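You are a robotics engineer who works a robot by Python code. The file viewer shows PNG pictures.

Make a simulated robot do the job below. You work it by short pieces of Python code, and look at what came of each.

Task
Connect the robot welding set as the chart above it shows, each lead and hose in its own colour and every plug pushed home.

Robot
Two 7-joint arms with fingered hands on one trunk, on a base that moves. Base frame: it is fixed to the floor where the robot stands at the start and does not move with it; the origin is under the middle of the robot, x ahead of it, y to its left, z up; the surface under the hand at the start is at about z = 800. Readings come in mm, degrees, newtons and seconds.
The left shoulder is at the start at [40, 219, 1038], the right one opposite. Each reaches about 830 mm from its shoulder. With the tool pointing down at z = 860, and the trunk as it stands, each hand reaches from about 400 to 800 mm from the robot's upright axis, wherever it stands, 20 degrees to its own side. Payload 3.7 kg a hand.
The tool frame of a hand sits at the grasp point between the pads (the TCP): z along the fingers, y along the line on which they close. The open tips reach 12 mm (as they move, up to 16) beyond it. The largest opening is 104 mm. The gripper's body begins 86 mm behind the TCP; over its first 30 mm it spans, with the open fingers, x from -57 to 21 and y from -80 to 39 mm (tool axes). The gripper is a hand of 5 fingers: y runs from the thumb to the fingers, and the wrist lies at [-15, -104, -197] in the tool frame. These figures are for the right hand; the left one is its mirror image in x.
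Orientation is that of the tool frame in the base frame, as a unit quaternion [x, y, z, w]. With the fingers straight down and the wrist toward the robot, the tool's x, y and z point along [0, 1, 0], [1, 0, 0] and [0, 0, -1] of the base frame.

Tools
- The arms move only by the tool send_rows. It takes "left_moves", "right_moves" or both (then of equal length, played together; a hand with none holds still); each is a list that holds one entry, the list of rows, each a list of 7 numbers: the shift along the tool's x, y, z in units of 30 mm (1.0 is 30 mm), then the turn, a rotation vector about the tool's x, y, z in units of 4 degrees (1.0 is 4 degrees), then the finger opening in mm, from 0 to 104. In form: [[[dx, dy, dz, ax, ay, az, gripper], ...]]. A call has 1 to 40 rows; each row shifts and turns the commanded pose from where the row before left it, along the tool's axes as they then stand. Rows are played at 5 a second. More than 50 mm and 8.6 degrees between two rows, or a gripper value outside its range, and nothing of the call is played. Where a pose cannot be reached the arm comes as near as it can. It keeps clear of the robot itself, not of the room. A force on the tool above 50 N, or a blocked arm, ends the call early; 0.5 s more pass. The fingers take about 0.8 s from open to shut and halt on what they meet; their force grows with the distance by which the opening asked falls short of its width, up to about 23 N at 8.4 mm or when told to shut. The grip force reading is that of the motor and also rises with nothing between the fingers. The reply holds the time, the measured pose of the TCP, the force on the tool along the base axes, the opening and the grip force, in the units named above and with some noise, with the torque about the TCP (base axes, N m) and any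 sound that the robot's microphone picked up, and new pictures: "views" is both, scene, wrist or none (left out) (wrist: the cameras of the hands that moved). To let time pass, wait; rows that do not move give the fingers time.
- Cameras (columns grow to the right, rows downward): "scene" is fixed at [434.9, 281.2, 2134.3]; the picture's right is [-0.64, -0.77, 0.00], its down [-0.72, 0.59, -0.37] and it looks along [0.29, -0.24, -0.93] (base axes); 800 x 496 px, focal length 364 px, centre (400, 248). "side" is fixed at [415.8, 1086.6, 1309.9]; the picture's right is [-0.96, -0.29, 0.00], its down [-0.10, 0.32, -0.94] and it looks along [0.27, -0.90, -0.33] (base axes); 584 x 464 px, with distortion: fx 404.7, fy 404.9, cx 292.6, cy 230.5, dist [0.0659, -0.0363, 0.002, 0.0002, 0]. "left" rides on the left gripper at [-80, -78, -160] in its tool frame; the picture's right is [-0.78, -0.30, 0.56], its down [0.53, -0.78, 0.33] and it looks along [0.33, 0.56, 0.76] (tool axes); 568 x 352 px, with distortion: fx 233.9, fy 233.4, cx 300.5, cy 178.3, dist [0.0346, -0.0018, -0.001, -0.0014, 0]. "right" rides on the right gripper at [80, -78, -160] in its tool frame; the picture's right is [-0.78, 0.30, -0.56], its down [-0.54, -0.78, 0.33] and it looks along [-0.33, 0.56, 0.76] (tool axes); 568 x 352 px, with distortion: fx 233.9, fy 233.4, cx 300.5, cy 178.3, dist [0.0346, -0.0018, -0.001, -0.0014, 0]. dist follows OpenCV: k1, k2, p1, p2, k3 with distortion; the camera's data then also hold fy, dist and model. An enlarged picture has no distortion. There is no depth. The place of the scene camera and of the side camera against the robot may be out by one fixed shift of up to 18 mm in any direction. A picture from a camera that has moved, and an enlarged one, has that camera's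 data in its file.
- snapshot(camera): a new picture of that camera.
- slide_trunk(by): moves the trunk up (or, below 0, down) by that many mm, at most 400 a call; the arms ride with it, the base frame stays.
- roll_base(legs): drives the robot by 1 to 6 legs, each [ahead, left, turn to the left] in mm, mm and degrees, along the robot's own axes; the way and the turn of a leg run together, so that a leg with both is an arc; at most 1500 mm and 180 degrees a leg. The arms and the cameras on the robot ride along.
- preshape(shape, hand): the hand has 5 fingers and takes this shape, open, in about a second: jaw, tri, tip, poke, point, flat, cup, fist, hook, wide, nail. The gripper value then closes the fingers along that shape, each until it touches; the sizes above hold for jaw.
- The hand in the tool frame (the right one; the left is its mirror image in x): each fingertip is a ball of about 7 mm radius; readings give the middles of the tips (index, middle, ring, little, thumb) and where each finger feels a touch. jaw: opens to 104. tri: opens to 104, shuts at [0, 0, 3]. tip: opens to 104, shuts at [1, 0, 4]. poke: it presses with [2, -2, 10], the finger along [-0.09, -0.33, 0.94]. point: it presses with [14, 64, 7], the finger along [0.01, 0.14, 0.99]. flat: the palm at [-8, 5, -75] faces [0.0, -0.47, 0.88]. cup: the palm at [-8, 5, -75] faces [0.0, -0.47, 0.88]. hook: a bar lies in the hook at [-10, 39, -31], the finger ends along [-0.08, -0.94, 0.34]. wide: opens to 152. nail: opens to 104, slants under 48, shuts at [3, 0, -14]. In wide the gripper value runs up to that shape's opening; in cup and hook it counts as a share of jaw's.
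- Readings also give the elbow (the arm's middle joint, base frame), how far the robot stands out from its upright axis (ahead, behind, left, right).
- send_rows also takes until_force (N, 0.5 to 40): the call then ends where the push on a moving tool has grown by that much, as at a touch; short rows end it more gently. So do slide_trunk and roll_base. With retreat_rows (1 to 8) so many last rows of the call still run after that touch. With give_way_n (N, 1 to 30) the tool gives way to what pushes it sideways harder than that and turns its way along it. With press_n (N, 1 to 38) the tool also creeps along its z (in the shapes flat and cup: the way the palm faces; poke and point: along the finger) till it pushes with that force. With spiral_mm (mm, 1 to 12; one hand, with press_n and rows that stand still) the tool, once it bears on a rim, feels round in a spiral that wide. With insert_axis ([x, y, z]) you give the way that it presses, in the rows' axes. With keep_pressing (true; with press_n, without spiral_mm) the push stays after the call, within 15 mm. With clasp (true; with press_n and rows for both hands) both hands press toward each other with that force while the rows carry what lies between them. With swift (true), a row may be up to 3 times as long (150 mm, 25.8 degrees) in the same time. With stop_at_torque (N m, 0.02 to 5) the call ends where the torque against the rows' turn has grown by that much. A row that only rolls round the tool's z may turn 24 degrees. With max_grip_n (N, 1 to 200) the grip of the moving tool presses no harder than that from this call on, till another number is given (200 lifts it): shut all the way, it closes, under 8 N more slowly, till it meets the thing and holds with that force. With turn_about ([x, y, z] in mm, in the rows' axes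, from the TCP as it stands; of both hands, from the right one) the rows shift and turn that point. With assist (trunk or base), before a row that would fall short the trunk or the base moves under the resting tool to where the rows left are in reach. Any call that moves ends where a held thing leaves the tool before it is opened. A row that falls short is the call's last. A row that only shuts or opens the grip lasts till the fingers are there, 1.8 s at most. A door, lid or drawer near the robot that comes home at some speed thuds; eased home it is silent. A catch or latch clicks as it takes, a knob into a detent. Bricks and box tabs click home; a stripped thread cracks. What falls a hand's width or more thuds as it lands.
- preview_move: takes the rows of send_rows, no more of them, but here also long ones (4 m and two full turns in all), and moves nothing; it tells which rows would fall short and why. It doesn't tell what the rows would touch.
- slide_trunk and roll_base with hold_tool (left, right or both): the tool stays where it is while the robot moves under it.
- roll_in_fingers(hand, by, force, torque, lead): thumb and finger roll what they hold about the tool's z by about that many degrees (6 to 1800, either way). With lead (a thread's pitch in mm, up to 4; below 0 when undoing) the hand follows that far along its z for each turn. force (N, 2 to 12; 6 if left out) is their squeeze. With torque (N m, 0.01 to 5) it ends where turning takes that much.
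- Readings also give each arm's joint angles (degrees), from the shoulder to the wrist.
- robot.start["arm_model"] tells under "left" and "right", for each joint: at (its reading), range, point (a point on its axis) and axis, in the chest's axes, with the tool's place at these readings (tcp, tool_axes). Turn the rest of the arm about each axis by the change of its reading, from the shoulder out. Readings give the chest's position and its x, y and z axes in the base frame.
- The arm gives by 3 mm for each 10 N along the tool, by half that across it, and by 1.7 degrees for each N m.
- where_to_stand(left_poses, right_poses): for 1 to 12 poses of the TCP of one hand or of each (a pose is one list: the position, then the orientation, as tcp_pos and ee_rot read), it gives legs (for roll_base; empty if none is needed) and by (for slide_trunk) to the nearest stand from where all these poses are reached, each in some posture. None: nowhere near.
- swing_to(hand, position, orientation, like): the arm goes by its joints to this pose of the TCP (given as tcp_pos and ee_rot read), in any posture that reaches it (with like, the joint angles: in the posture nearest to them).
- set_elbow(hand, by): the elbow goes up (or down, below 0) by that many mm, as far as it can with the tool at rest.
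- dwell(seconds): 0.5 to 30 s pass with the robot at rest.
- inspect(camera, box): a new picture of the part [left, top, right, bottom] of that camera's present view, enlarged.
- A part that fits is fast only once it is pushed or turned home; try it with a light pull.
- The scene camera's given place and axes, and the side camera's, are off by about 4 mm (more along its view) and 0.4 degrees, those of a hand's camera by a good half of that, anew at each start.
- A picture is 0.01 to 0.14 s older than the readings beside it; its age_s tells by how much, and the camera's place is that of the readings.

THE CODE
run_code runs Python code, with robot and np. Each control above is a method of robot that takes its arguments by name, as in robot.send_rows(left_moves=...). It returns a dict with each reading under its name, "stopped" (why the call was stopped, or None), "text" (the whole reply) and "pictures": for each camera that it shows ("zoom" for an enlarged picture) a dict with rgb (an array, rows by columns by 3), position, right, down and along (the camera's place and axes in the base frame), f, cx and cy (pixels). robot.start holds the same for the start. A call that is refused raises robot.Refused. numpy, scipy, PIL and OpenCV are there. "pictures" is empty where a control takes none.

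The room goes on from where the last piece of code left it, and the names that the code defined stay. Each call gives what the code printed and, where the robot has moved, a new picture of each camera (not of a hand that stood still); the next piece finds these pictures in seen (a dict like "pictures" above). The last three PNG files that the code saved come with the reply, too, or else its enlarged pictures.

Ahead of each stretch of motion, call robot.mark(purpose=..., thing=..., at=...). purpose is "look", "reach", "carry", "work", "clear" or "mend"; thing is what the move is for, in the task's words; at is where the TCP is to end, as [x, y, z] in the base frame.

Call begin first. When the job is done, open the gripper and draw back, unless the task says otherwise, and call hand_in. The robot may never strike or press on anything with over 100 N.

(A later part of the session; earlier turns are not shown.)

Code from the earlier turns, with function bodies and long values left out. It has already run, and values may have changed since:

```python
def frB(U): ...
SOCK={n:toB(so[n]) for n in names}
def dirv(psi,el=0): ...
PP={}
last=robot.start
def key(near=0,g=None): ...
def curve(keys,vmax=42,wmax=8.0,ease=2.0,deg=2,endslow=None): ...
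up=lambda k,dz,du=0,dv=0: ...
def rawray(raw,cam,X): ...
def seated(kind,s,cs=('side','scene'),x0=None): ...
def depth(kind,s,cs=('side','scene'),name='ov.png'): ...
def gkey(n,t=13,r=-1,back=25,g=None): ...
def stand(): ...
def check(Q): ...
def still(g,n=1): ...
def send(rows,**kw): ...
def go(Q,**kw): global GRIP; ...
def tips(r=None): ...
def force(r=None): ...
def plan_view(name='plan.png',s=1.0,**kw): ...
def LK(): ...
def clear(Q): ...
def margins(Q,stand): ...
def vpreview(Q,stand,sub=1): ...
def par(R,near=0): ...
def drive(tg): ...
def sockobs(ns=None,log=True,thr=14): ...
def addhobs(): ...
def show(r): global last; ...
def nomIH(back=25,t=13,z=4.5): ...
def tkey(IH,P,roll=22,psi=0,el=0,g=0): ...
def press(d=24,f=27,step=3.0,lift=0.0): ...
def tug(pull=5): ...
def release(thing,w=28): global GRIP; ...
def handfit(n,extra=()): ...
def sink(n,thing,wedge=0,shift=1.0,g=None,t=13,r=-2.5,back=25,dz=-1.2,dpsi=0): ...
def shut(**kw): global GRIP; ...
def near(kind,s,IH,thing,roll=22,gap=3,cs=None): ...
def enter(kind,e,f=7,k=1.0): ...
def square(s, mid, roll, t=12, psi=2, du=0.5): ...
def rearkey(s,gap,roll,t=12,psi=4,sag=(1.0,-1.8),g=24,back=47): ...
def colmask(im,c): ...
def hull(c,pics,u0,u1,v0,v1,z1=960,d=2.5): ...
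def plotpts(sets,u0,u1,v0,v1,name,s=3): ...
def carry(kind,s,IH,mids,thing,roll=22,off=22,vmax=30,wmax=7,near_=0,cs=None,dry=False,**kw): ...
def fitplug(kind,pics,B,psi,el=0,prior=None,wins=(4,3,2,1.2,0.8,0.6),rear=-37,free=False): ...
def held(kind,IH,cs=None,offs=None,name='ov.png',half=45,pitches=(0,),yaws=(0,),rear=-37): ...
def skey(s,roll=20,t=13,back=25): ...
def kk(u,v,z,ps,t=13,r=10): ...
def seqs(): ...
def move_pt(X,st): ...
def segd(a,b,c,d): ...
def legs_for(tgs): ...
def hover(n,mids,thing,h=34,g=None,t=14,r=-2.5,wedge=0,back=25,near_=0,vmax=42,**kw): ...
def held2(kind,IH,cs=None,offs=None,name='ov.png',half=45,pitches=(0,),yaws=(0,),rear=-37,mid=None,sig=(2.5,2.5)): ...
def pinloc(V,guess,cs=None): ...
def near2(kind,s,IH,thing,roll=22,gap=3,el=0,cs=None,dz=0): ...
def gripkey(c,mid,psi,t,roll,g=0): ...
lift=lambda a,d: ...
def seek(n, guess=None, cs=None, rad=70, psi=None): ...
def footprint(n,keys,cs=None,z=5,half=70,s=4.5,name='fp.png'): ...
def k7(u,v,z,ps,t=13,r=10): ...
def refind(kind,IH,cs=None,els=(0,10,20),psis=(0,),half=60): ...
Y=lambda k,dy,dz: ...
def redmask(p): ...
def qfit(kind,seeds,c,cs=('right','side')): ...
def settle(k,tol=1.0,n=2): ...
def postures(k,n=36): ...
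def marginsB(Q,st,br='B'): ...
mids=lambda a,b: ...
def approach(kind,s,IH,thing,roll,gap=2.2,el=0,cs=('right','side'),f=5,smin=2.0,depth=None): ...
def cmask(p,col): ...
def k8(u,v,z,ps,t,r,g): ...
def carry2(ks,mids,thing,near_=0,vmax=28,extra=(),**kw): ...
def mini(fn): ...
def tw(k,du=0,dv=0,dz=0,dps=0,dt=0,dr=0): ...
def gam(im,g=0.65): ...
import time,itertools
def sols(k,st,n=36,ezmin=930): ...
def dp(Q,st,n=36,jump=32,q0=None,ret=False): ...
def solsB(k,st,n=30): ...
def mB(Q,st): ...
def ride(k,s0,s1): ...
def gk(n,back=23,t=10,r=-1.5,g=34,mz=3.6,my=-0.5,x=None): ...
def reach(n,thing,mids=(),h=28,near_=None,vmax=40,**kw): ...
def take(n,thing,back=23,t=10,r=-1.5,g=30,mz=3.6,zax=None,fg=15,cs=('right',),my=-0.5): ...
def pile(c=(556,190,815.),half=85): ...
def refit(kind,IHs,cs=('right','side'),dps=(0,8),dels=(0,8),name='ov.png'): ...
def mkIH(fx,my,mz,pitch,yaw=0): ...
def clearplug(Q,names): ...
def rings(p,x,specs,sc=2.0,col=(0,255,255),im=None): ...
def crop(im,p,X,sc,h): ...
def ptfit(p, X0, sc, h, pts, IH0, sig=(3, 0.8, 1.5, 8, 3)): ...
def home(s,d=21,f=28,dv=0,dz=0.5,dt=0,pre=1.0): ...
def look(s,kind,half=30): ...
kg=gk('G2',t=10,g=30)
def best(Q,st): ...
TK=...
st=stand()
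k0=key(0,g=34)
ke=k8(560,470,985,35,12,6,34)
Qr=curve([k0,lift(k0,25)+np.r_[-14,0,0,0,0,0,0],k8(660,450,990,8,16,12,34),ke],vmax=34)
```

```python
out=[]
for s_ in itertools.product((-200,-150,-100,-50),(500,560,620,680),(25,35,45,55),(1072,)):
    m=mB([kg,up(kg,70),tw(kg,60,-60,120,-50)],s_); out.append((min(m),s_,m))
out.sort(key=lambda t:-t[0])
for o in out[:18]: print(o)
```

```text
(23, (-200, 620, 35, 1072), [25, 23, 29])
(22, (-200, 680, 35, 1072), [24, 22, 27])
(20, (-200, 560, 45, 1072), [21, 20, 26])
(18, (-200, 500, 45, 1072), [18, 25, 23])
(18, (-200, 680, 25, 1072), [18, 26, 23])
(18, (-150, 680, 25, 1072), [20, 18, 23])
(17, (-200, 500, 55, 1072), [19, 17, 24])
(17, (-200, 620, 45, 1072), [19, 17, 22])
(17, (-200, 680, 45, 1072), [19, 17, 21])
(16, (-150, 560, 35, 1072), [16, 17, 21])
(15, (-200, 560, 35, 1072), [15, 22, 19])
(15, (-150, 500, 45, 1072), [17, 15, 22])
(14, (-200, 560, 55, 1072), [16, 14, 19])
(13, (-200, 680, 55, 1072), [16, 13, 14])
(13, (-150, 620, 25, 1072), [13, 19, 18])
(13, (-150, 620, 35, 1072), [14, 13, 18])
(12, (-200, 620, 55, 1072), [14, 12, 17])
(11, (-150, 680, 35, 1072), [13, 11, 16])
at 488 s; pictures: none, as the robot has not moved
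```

```python
release('yellow lead plug in FEED',36)
k0=key(0,g=36); S4=(-200,600,38)
ke=k8(630,490,990,55,12,4,32)
Q=curve([k0,lift(k0,25)+np.r_[-12,0,0,0,0,0,0],k8(675,455,990,18,15,12,34),ke],vmax=32)
print(ride(ke,stand(),S4))
if check(Q):
    robot.mark(purpose='clear',thing='yellow lead plug in FEED',at=frB(ke[:3]).tolist())
    go(Q)
    kn=ride(key(50),stand(),S4)
    robot.mark(purpose='reach',thing='green hose plug',at=frB(kn[:3]).tolist())
    drive(S4); print(key(50))
    seek('G2',cs=('right','scene'),rad=40)
    plan_view('plan.png',1.3,u0=230,v0=-430,v1=830)
```

```text
t 490.5 stopped: None | tcp [737.3 437.5 946.9] [-1.3 18.3 18. ] | F [0.4 0.9 0.8] | w 36.4 g 0.0 | q [-38. 132.  24.  90. -79.  83. -17.]
   > right_mean force: [0.86, -0.47, -0.5]
[369.2 590.  990.   51.4  12.    4.   32. ]
10 rows; clear (24.7, 0, 7) margin 20 [20, 21, 20, 21, 23] | every row is in reach
t 493.0 stopped: None | tcp [628.2 491.6 990.7] [55.  11.8  4.3] | F [ 0.5 -0.5 -0.1] | w 32.8 g 0.0 | q [-24. 131.  28. 117. -91.  82. -51.]
t 495.5 stopped: None | tcp [369.5 598.8 992. ] [51.4 11.8  4.2] | F [ 0.7 -0.4 -0.1] | w 33.0 g 0.1 | q [-24. 131.  28. 117. -91.  82. -50.]
stand [-198.9  605.2   38.  1074.2]
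[369.5 598.8 992.   51.4  11.8   4.2  32. ]
G2 (array([357.1, 641.3, 806.7, 111.2,  -1.4]), (108, 115), 1.91)
at 495 s; pictures: scene, right, left, side, ov.png, plan.png
```

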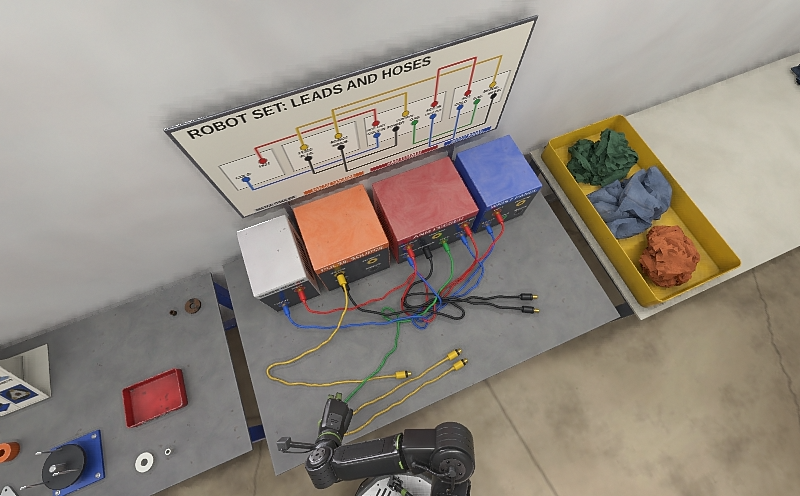

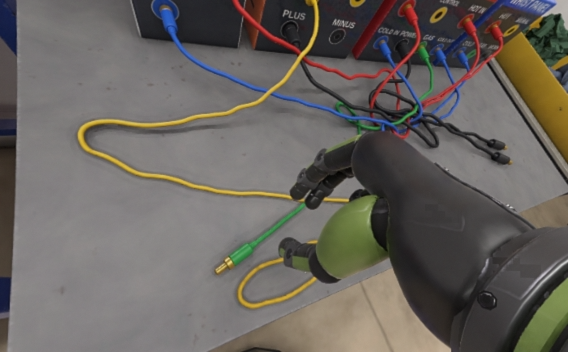

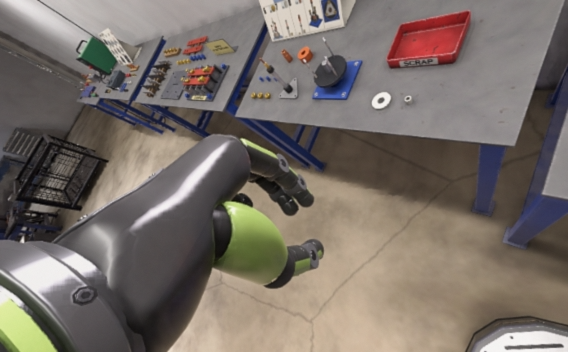

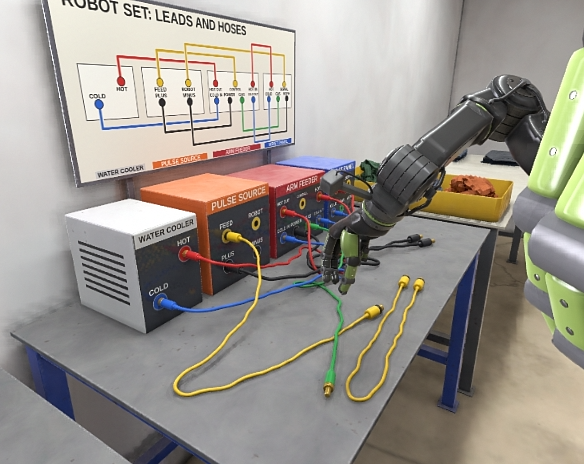

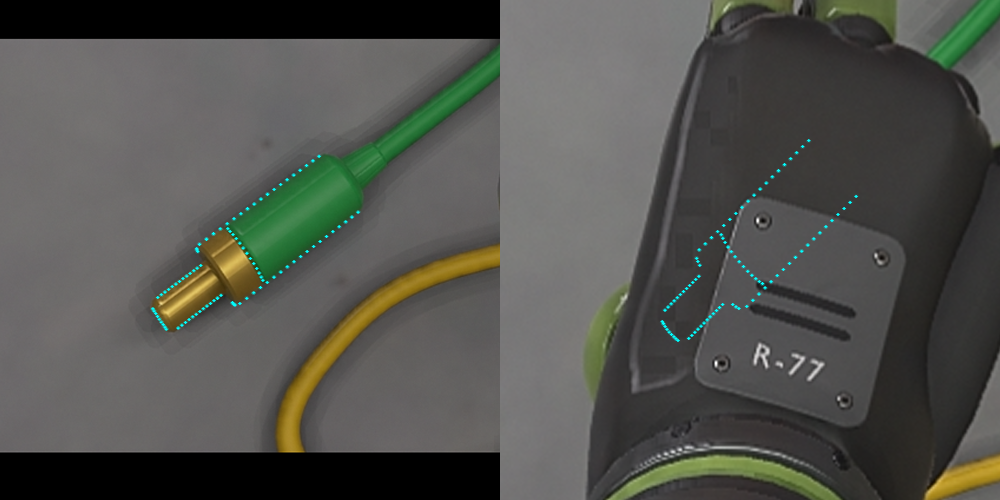

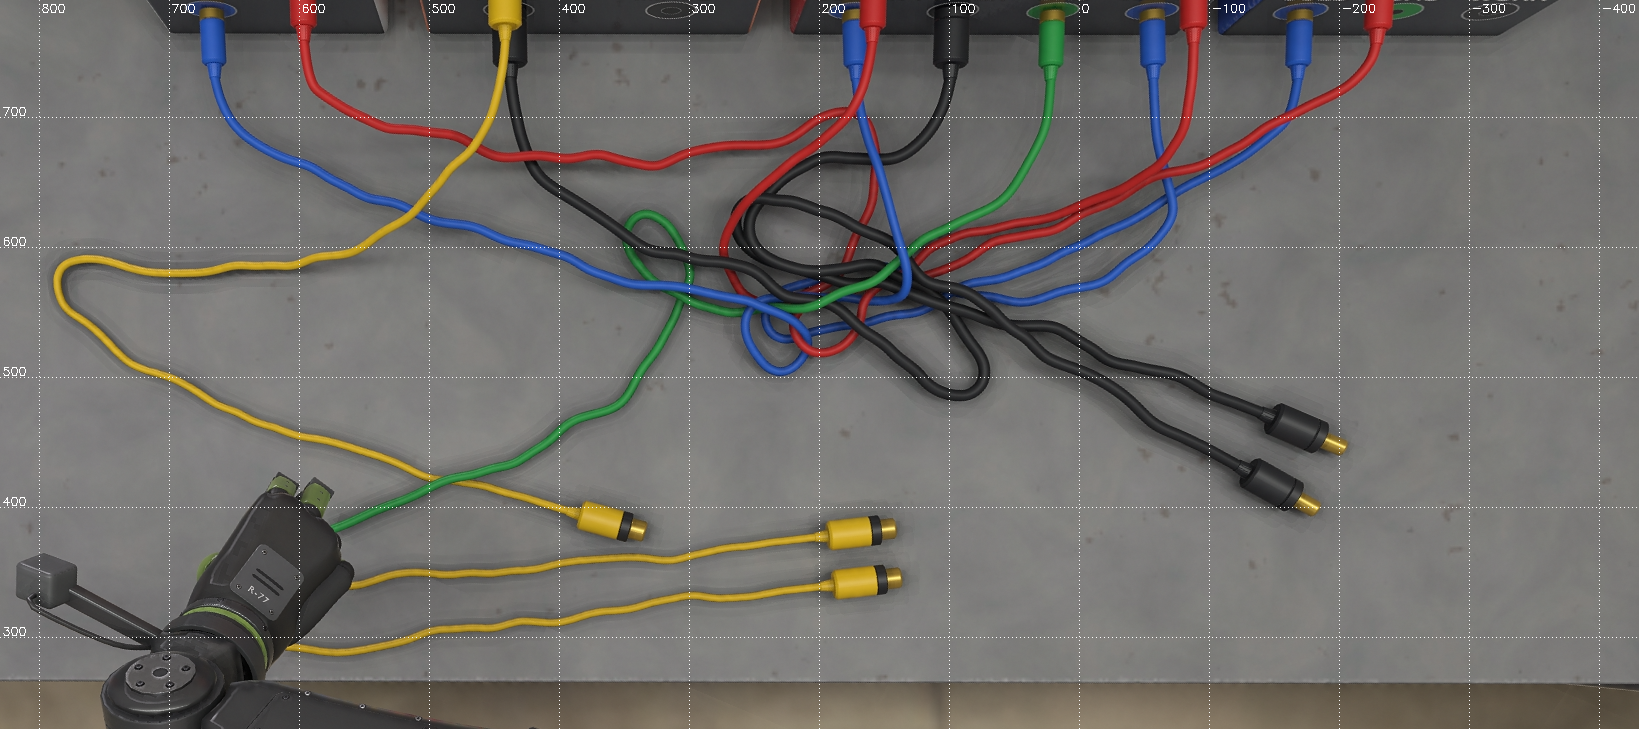

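```python
PP['G2'][2]=808.3
for k_ in (k8(330,700,830,115,10,0,0),k8(300,760,835,118,10,0,0),k8(270,790,835,120,10,0,0),k8(240,720,835,125,10,0,0),k8(250,760,850,110,10,0,0)):
    print(k_[:4],round(np.hypot(k_[0]-565,k_[1]-303)-np.hypot(366-565,619-303)),mB([k_],stand()))
k=reach('G2','green hose plug',near_=60,back=24,t=11,g=30); print(k)
footprint('G2',[gk('G2',back=24,t=11,g=28)],cs=('right',))
```

```text
[330. 700. 830. 115.] 88 [15]
[300. 760. 835. 118.] 155 [8]
[270. 790. 835. 120.] 196 [4]
[240. 720. 835. 125.] 155 [9]
[250. 760. 850. 110.] 182 [5]
11 rows; clear (341.3, 9, 6) margin 18 [23, 22, 19, 18, 20, 22] | every row is in reach
t 497.9 stopped: None | tcp [366.2 617.7 839. ] [111.4  10.8  -1.3] | F [-0.2  0.7  0.1] | w 30.8 g 0.1 | q [ -35.  111.   15.  123. -129.   41.  -91.]
G2 was [357.1 641.3 808.3 111.2  -1.4] now [356.7 642.8 808.2 110.6  -1.5] (88, 91) 2.85
[366.4 618.5 812.4 111.2  11.   -1.5  30. ]
at 498 s; pictures: scene, right, side, ov.png, fp.png
```

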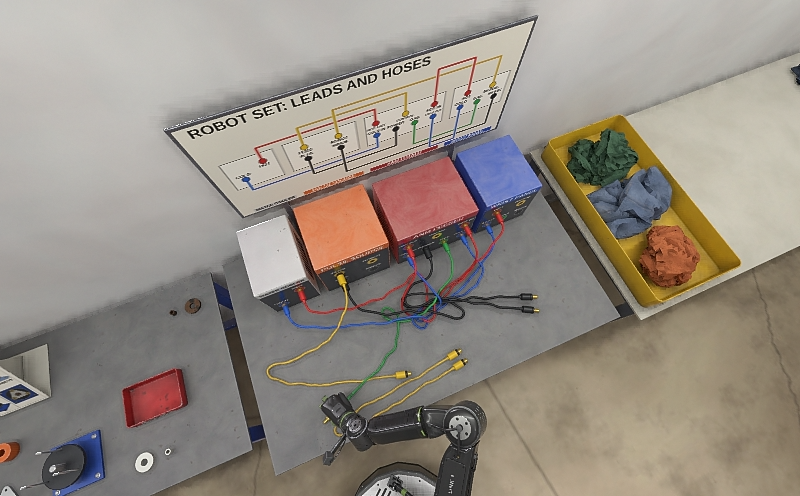

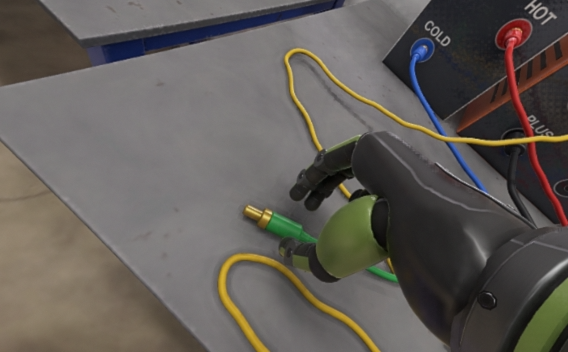

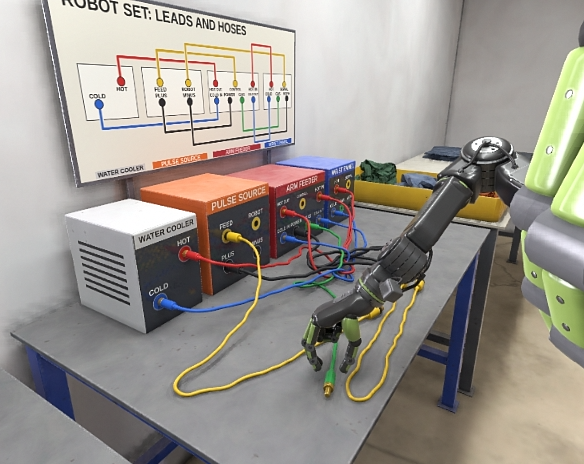

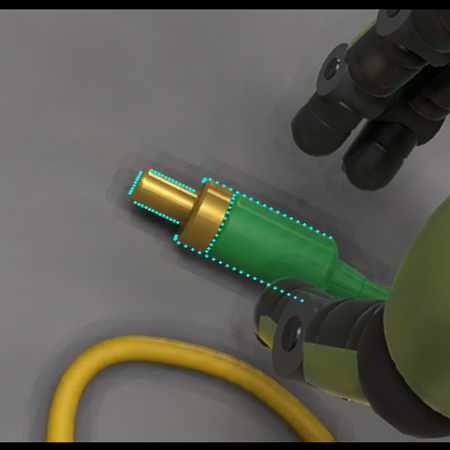

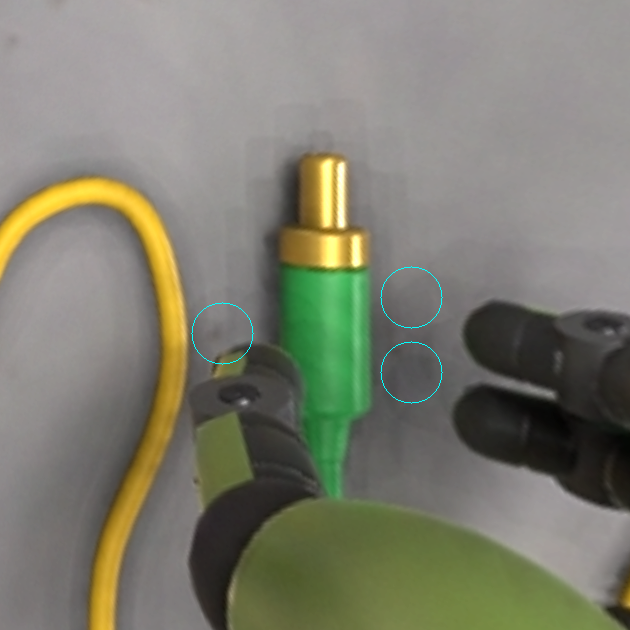

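```python
xh,IH=take('G2','green hose plug',back=24,t=11,g=27,zax=808.4,mz=3.6,cs=('right','side'))
T=np.array(last['right_fingertips'])[[0,1,4]]
gap=(T[0,1]+T[1,1])/2-T[2,1]; mid_=IH[0]-IH[1]*IH[0][0]/IH[1][0]; print('tip gap',gap)
if 22<gap<32 and abs(mid_[1])<5 and 1<mid_[2]<7.5:
    k0=key(111,g=0)
    r=carry2(k8(300,775,832,114,11,0,0),[up(k0,14,-8,18),k8(330,705,832,113,11,0,0)],'green hose, pull its curl straight',near_=111,vmax=24)
    xh,IH=refit('G',[IH],dps=(0,),dels=(-3,4))
    pile((556,270,815.),95)
```

```text
t 499.2 stopped: None | tcp [367.  620.2 812.7] [110.6  11.1  -1.6] | F [0.  0.9 1.2] | w 26.2 g 0.1 | q [ -43.  111.   19.  122. -137.   41.  -84.]
   > right_touch: [-, [-14.0, 17.7, 12.1], -, -, [-5.5, -24.6, 12.1]]
aim [365.8 619.8 811.9 110.6  11.   -1.5  27. ] off [-1.3 -0.4 -0.8]
t 500.5 stopped: None | tcp [364.4 618.9 813.5] [110.6  11.1  -1.6] | F [1.5 0.4 2.2] | w 12.4 g 15.5 | q [ -43.  111.   19.  123. -138.   41.  -84.]
   > right_mean force: [0.98, -0.23, 2.97]
   > right_touch: [[8.9, 7.2, 3.6], [-10.6, 8.0, 5.0], -, -, [0.6, -9.2, 2.8]]
tips z [812.4 809.8 809.5] tool [[9.3, 12.0, 3.3], [-8.7, 11.7, 2.4], [-0.3, -13.1, 3.6]]
held [355.3 642.6 807.2 111.3  -0.9] (158, 174) 2.75 hand off [ 0.3  0.5 -0.1] in hand [23.7 -0.4 11. ] pitch 12.0 yaw -0.8 mid [ 0. -0.  6.]
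tip gap 24.95
9 rows; clear (346.0, 0, 6) margin 20 [21, 20, 22, 24, 26] | every row is in reach
path clearance (346.0, 0, 6) aim [300. 775. 832. 114.  11.   0.   0.]
t 502.6 stopped: None | tcp [300.3 775.6 829.2] [113.6  11.1   0.1] | F [ 1.  -0.8  0. ] | w 9.8 g 10.7 | q [ -58.  142.   39.  119. -130.   48.  -62.]
   > right_touch: [[8.8, 7.3, 4.0], [-7.3, 7.0, 4.0], -, -, [0.3, -9.7, 5.1]]
tips z [826.7 823.6 826.6] tool [[9.6, 10.9, 4.4], [-7.9, 12.3, 4.1], [0.2, -14.5, 2.7]]
fit [287.9 796.8 825.4 114.   -2.8] 2.73 in hand [23.2 -2.8  8.4] pitch 13.8 yaw -0.4 mid [ 0.  -2.7  2.7]
at 503 s; pictures: scene, right, side, ov.png, pile.png
```

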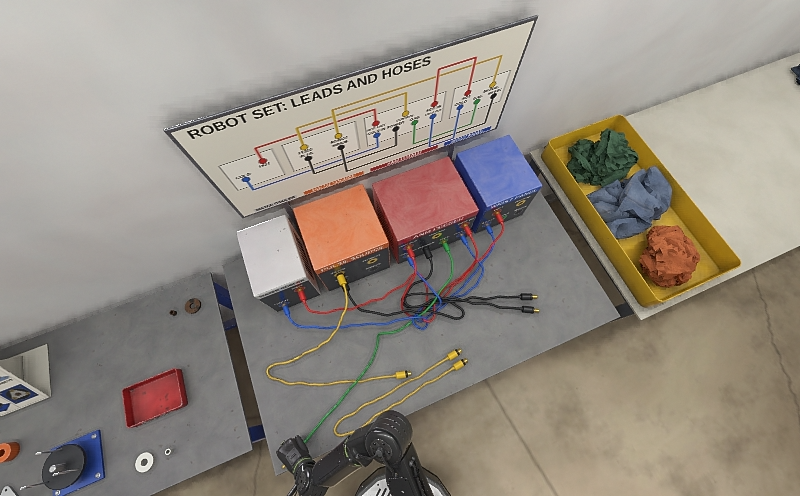

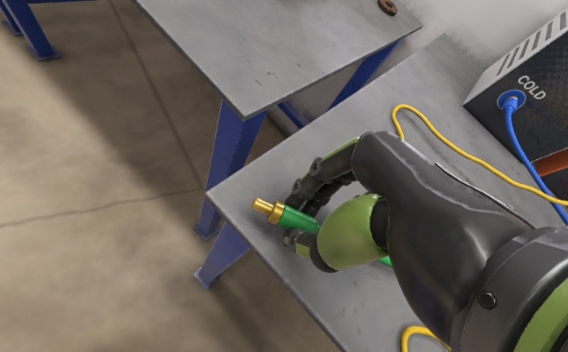

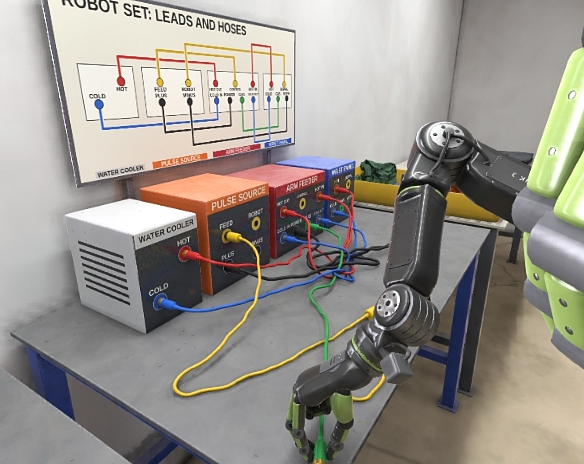

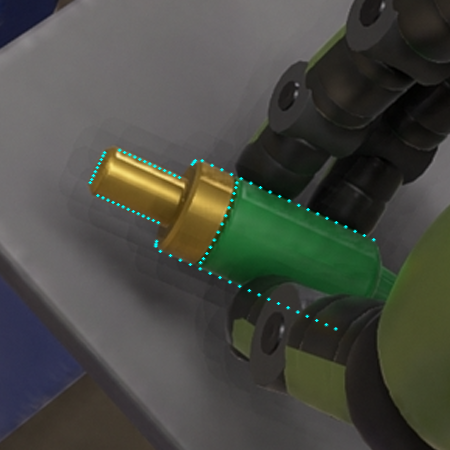

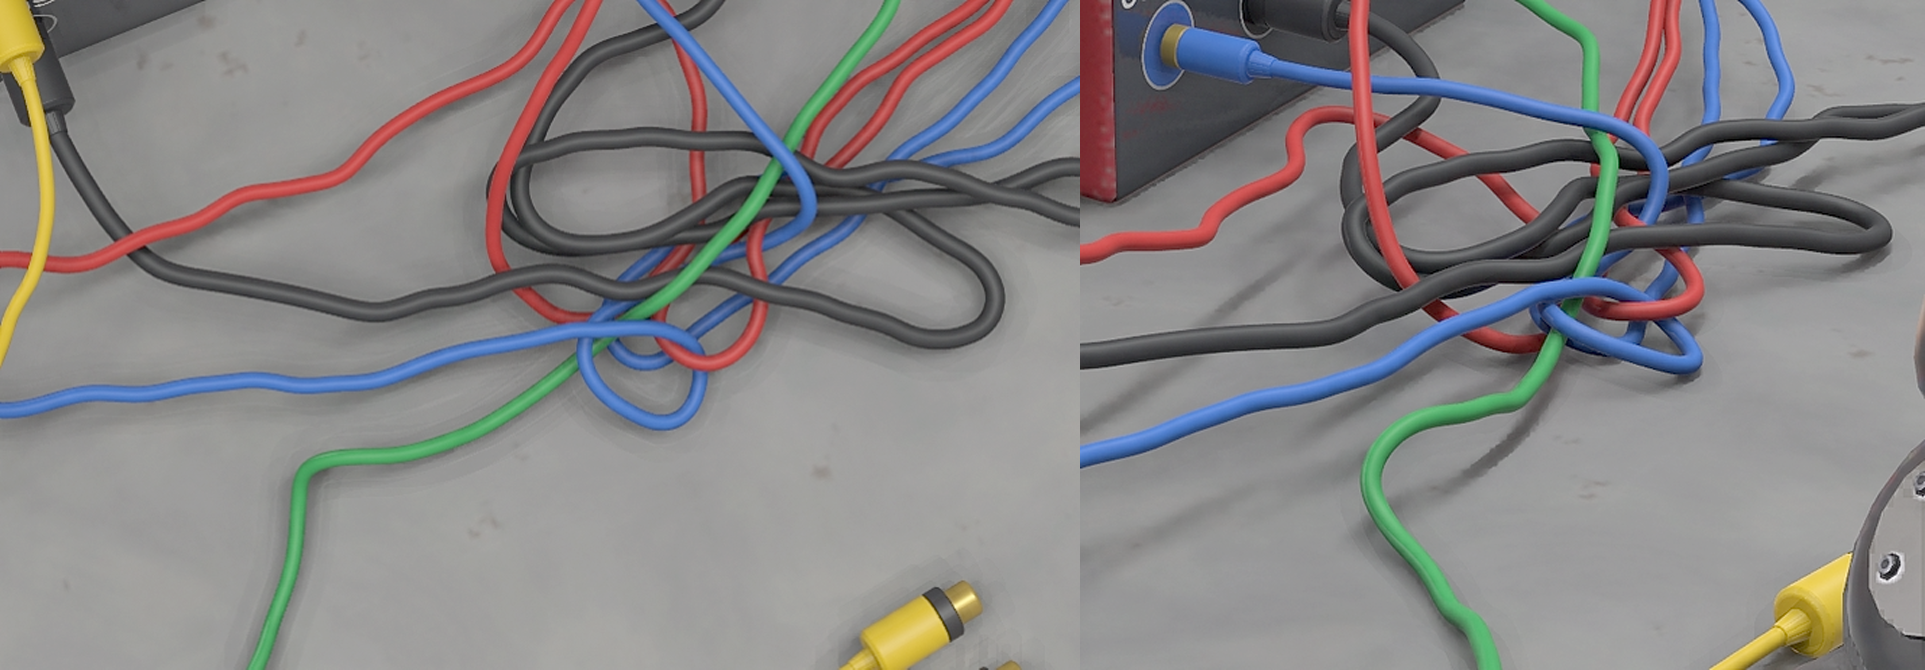

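```python
S5=(80,230,35)
mids_=[k8(345,775,875,85,11,0,0),k8(385,660,935,30,11,2,0)]; ke=k8(305,440,955,-25,11,4,0)
kn=ride(ke,stand(),S5); print(kn)
fin=[kn,k8(590,-150,900,-60,13,6,0),k8(630,-340,860,-65,15,10,0),k8(690,-260,860,-25,13,18,0),k8(742,-218,862,0,12,22,0)]
print(mB(mids_+[ke],stand()),mB(fin,(*S5,1072)))
r=carry2(ke,mids_,'green hose plug to GAS on the wrist panel',near_=114,vmax=32)
if r is not None and not r['stopped']:
    kn=ride(key(0),stand(),S5)
    robot.mark(purpose='carry',thing='green hose plug to GAS on the wrist panel',at=frB(kn[:3]).tolist())
    drive(S5); tips()
    xh,IH=refit('G',[IH],dps=(-4,4),dels=(-4,6))
    plan_view('plan.png',1.3,u0=230,v0=-430,v1=830)
```

```text
[572.9  38.  955.  -28.   11.    4.    0. ]
[2, 7, 15] [14, 22, 34, 35, 43]
23 rows; clear (354.9, 9, 7) margin 11 [26, 28, 30, 27, 20, 18, 15, 11, 14, 13, 13, 14] | every row is in reach
path clearance (354.9, 9, 7) aim [305. 440. 955. -25.  11.   4.   0.]
t 507.8 stopped: None | tcp [304.5 440.6 956. ] [-24.6  11.3   4. ] | F [1.4 0.6 0.3] | w 9.8 g 10.9 | q [-13. 129.   7. 118. -67. 100.   6.]
   > right_touch: [[8.9, 7.3, 3.6], [-9.2, 8.5, 3.9], -, -, [0.3, -8.3, 2.1]]
tips z [952.8 950.  954.4] tool [[9.8, 10.8, 4.5], [-8.1, 13.2, 3.6], [0.2, -14.5, 2.7]]
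t 510.9 stopped: None | tcp [570.7  38.4 957.5] [-27.7  11.2   3.8] | F [ 0.4 -0.2 -0.1] | w 9.9 g 11.0 | q [-13. 129.   7. 118. -67. 100.   6.]
   > right_touch: [[9.0, 6.3, 3.9], [-7.0, 8.2, 2.9], -, -, [0.9, -9.6, 3.8]]
stand [  76.   229.6   34.6 1074.2]
tips z [953.2 951.6 955.9] tool [[9.2, 12.2, 5.4], [-7.9, 12.0, 3.6], [0.2, -14.5, 2.7]]
fit [590.5  26.5 951.9 -29.3   2. ] 2.39 in hand [21.5  1.7  9.9] pitch 9.2 yaw 1.5 mid [0.  1.1 6.4]
at 511 s; pictures: scene, right, left, side, ov.png, plan.png
```

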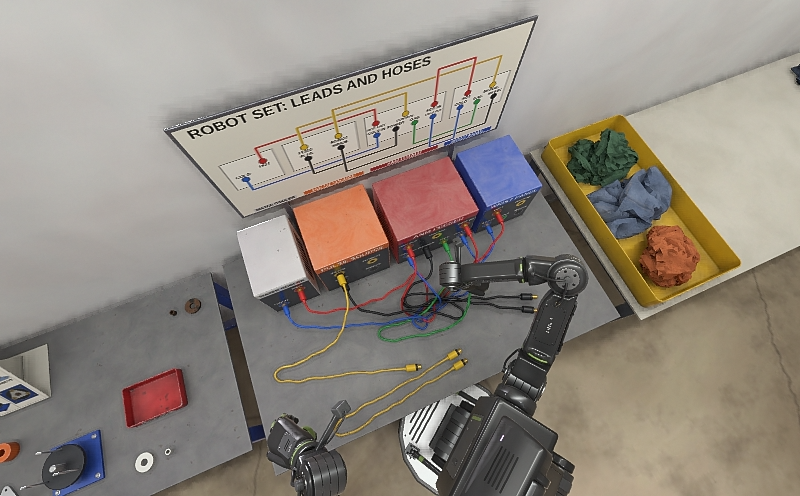

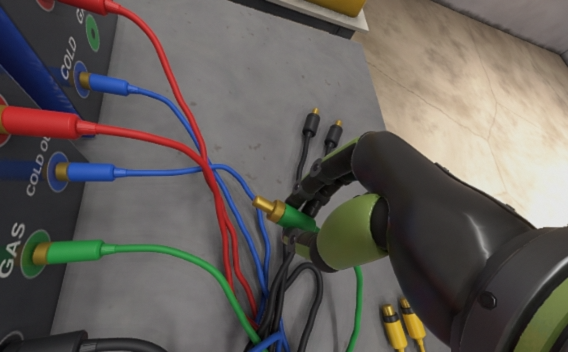

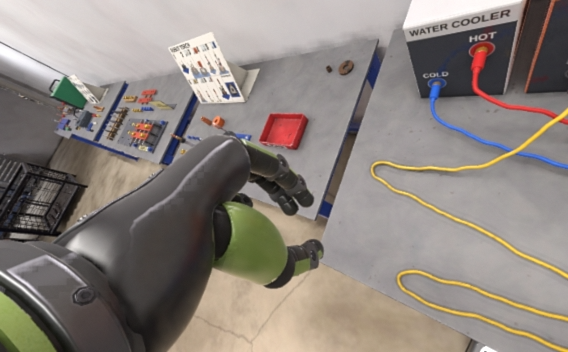

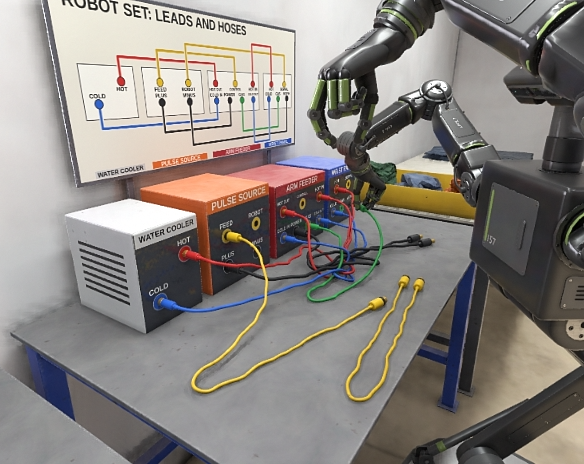

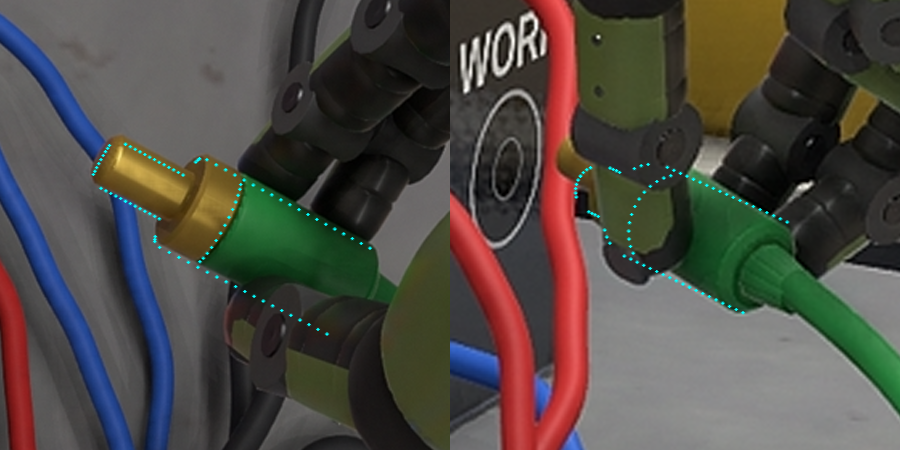

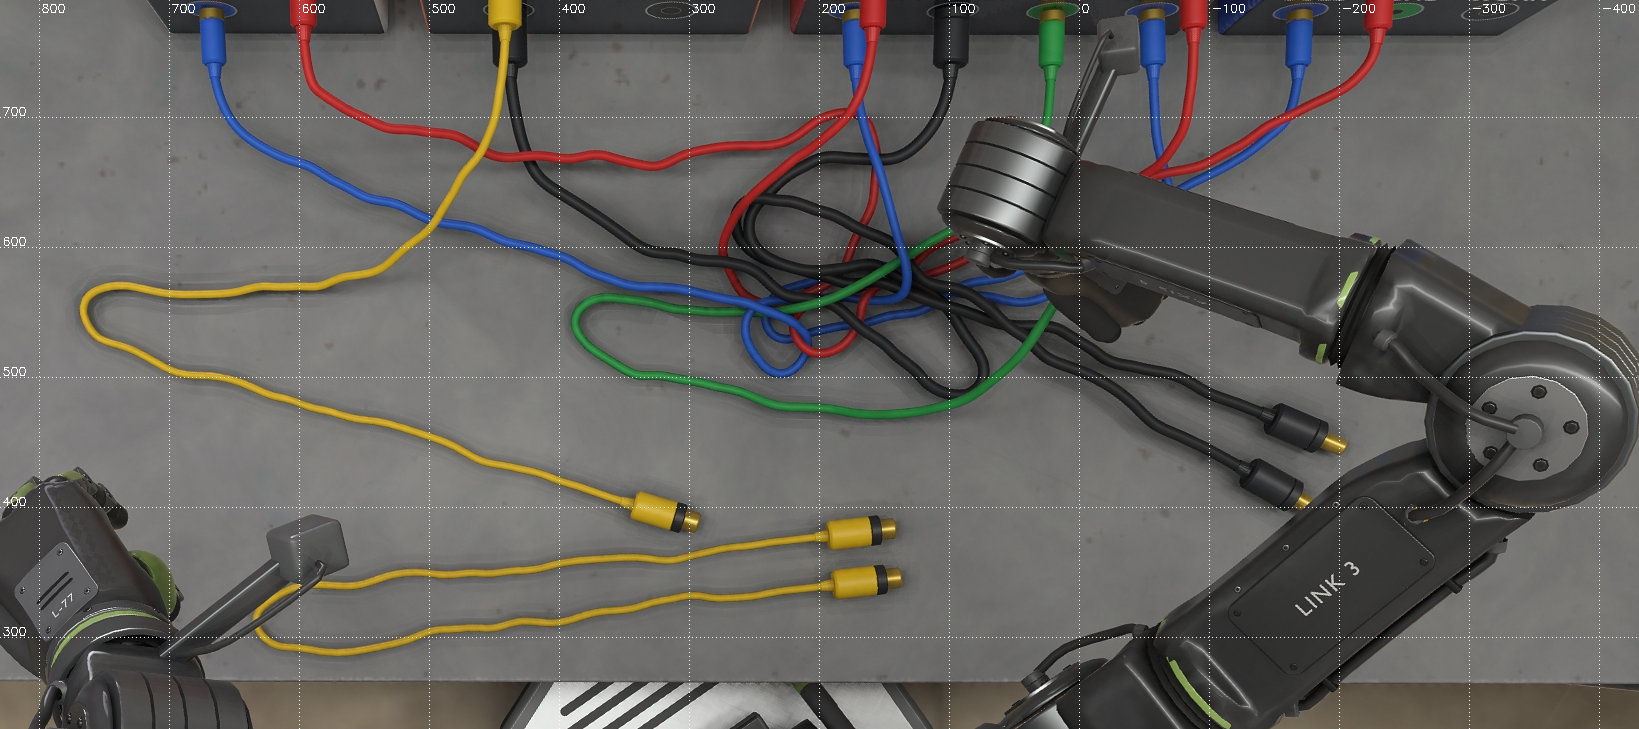

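```python
r=carry2(k8(625,-345,858,-72,17,6,0),[k8(575,-90,905,-60,14,4,0),k8(600,-230,868,-72,17,5,0)],'green hose plug to GAS on the wrist panel',near_=-28,vmax=24)
xh,IH=refit('G',[mkIH(21,0,5,8,0)],cs=('right','scene'),dps=(-4,4),dels=(-6,0,6))
plan_view('plan.png',1.3,u0=230,v0=-430,v1=830); pile((556,190,815.),95)
```

```text
19 rows; clear (19.4, 18, 2) margin 14 [14, 16, 20, 23, 30, 36, 43, 45, 44, 43] | every row is in reach
path clearance (19.4, 18, 2) aim [ 625. -345.  858.  -72.   17.    6.    0.]
t 515.6 stopped: None | tcp [ 624.6 -344.3  856. ] [-71.7  16.9   5.9] | F [-0.1  1.3  0.1] | w 10.3 g 10.3 | q [  1. 108. -45.  59. -76.  87. -18.]
   > right_touch: [[9.1, 7.4, 3.4], [-8.7, 7.0, 3.1], -, -, [0.4, -9.9, 3.4]]
tips z [853.8 849.1 855. ] tool [[9.6, 11.6, 4.0], [-7.9, 12.0, 3.6], [0.2, -14.5, 2.7]]
fit [ 633.3 -368.3  854.4  -71.9   10.2] 1.61 in hand [23.9 -0.6  9.1] pitch 6.7 yaw -0.9 mid [ 0.  -0.2  6.2]
at 516 s; pictures: scene, right, side, ov.png, plan.png, pile.png
```

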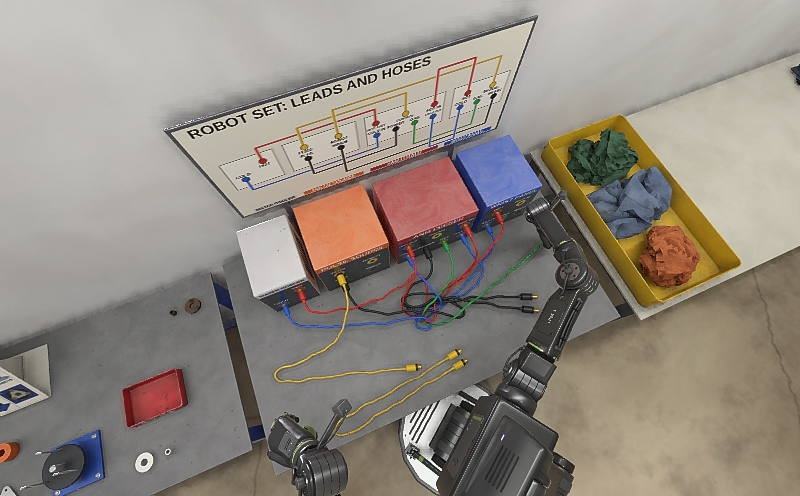

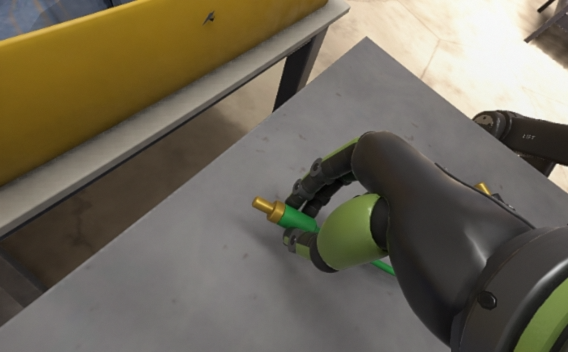

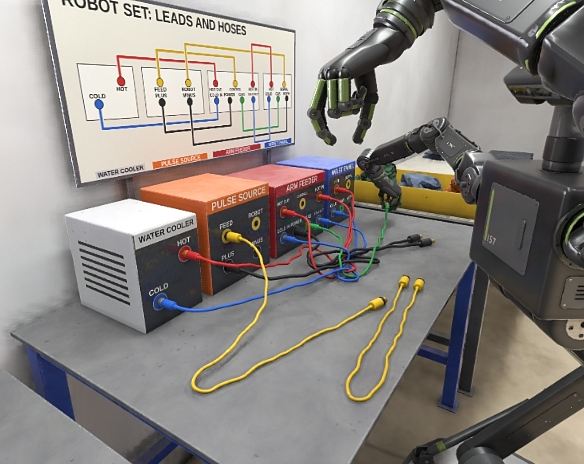

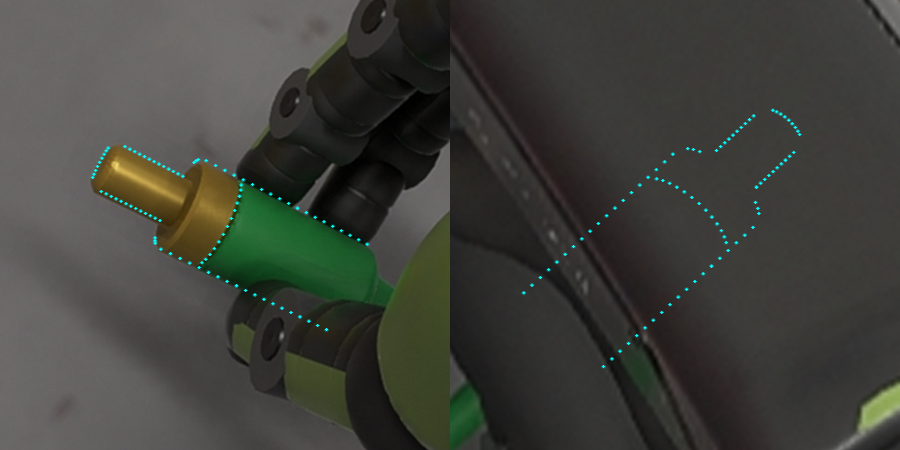

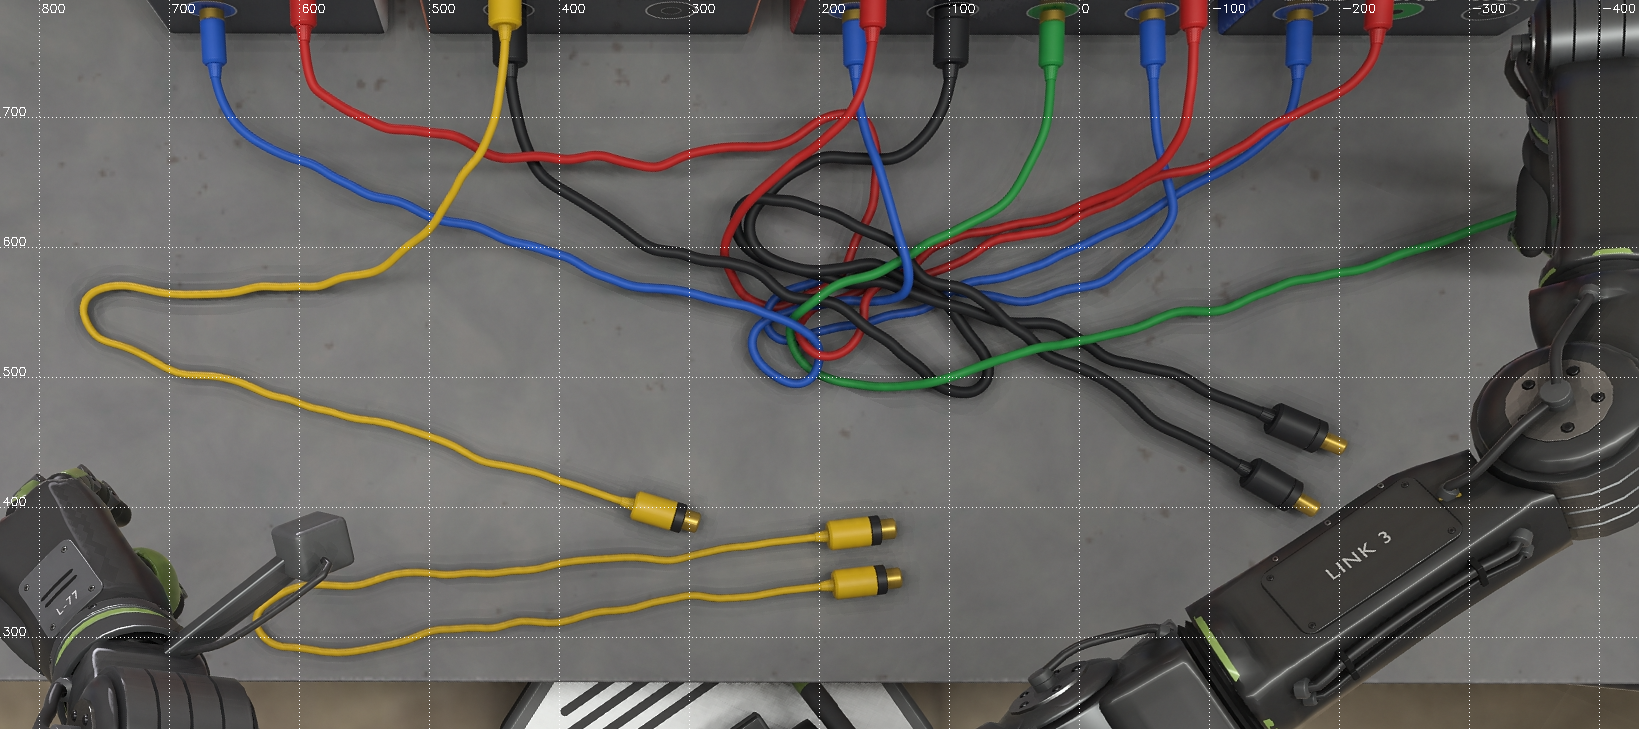

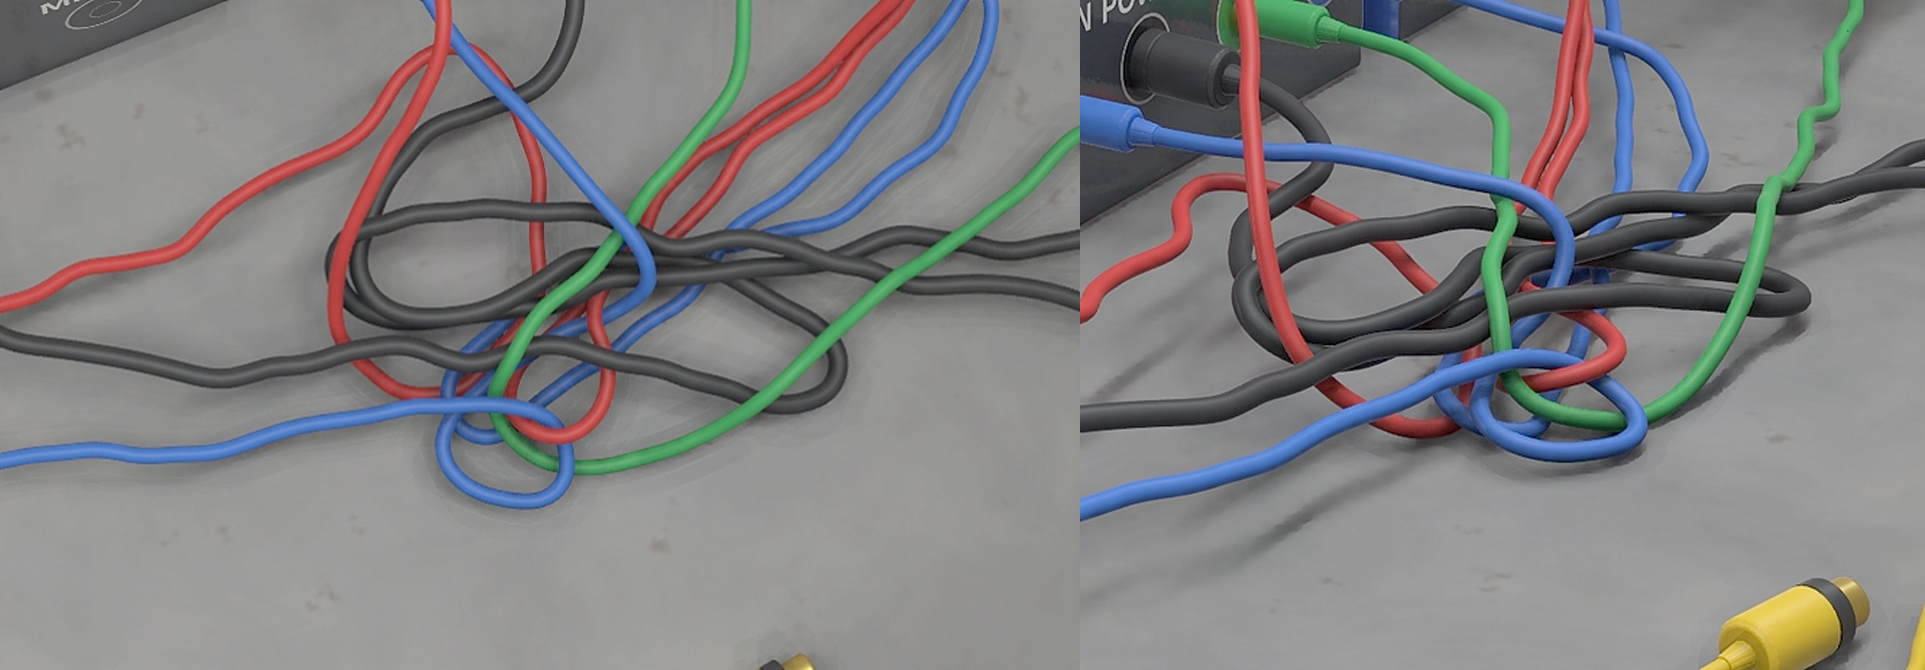

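```python
S=SOCK['W_GAS']; IHn=mkIH(22.5,-0.5,5.2,6.5,2)
ks=tkey(IHn,S-np.array([16+32,0,0]),roll=22); print(ks, clear([up(ks,0,48)]), clearplug([ks,up(ks,0,48)],['W_HOT','W_COLD']))
r=carry2(ks,[k8(645,-285,860,-40,12,12,0)],'green hose plug to GAS on the wrist panel',near_=-72,vmax=22)
xh,IH=refit('G',[IHn],cs=('right','side'),dps=(-6,2),dels=(-4,4)); print(xh[:3]+16*dirv(xh[3],xh[4])-S)
```

```text
[ 692.8 -220.3  864.1    2.2    7.3   22.     0. ] (5.0, 0, 7) {'W_HOT': 13.2, 'W_COLD': 57.4}
14 rows; clear (13.9, 13, 0) margin 35 [44, 48, 50, 50, 42, 35, 38] | every row is in reach
path clearance (13.9, 13, 0) aim [ 692.8 -220.3  864.1    2.2    7.3   22.     0. ]
t 518.9 stopped: None | tcp [ 694.4 -220.9  864.6] [ 1.9  7.6 22.2] | F [ 0.7 -0.5 -0.7] | w 10.3 g 10.6 | q [ 22. 115. -54.  79. -77.  62. -79.]
   > right_touch: [[9.0, 7.0, 3.9], [-9.1, 7.0, 2.6], -, -, [0.4, -9.9, 2.2]]
tips z [857.7 855.8 867.6] tool [[9.6, 11.6, 4.0], [-7.9, 12.0, 3.6], [0.2, -14.5, 2.7]]
fit [ 717.5 -219.   862.6    0.8    6.7] 2.51 in hand [22.7 -0.3  5.3] pitch 1.0 yaw -1.5 mid [0.  0.3 4.9]
[-30.6  -0.9   5. ]
at 519 s; pictures: scene, right, side, ov.png
```

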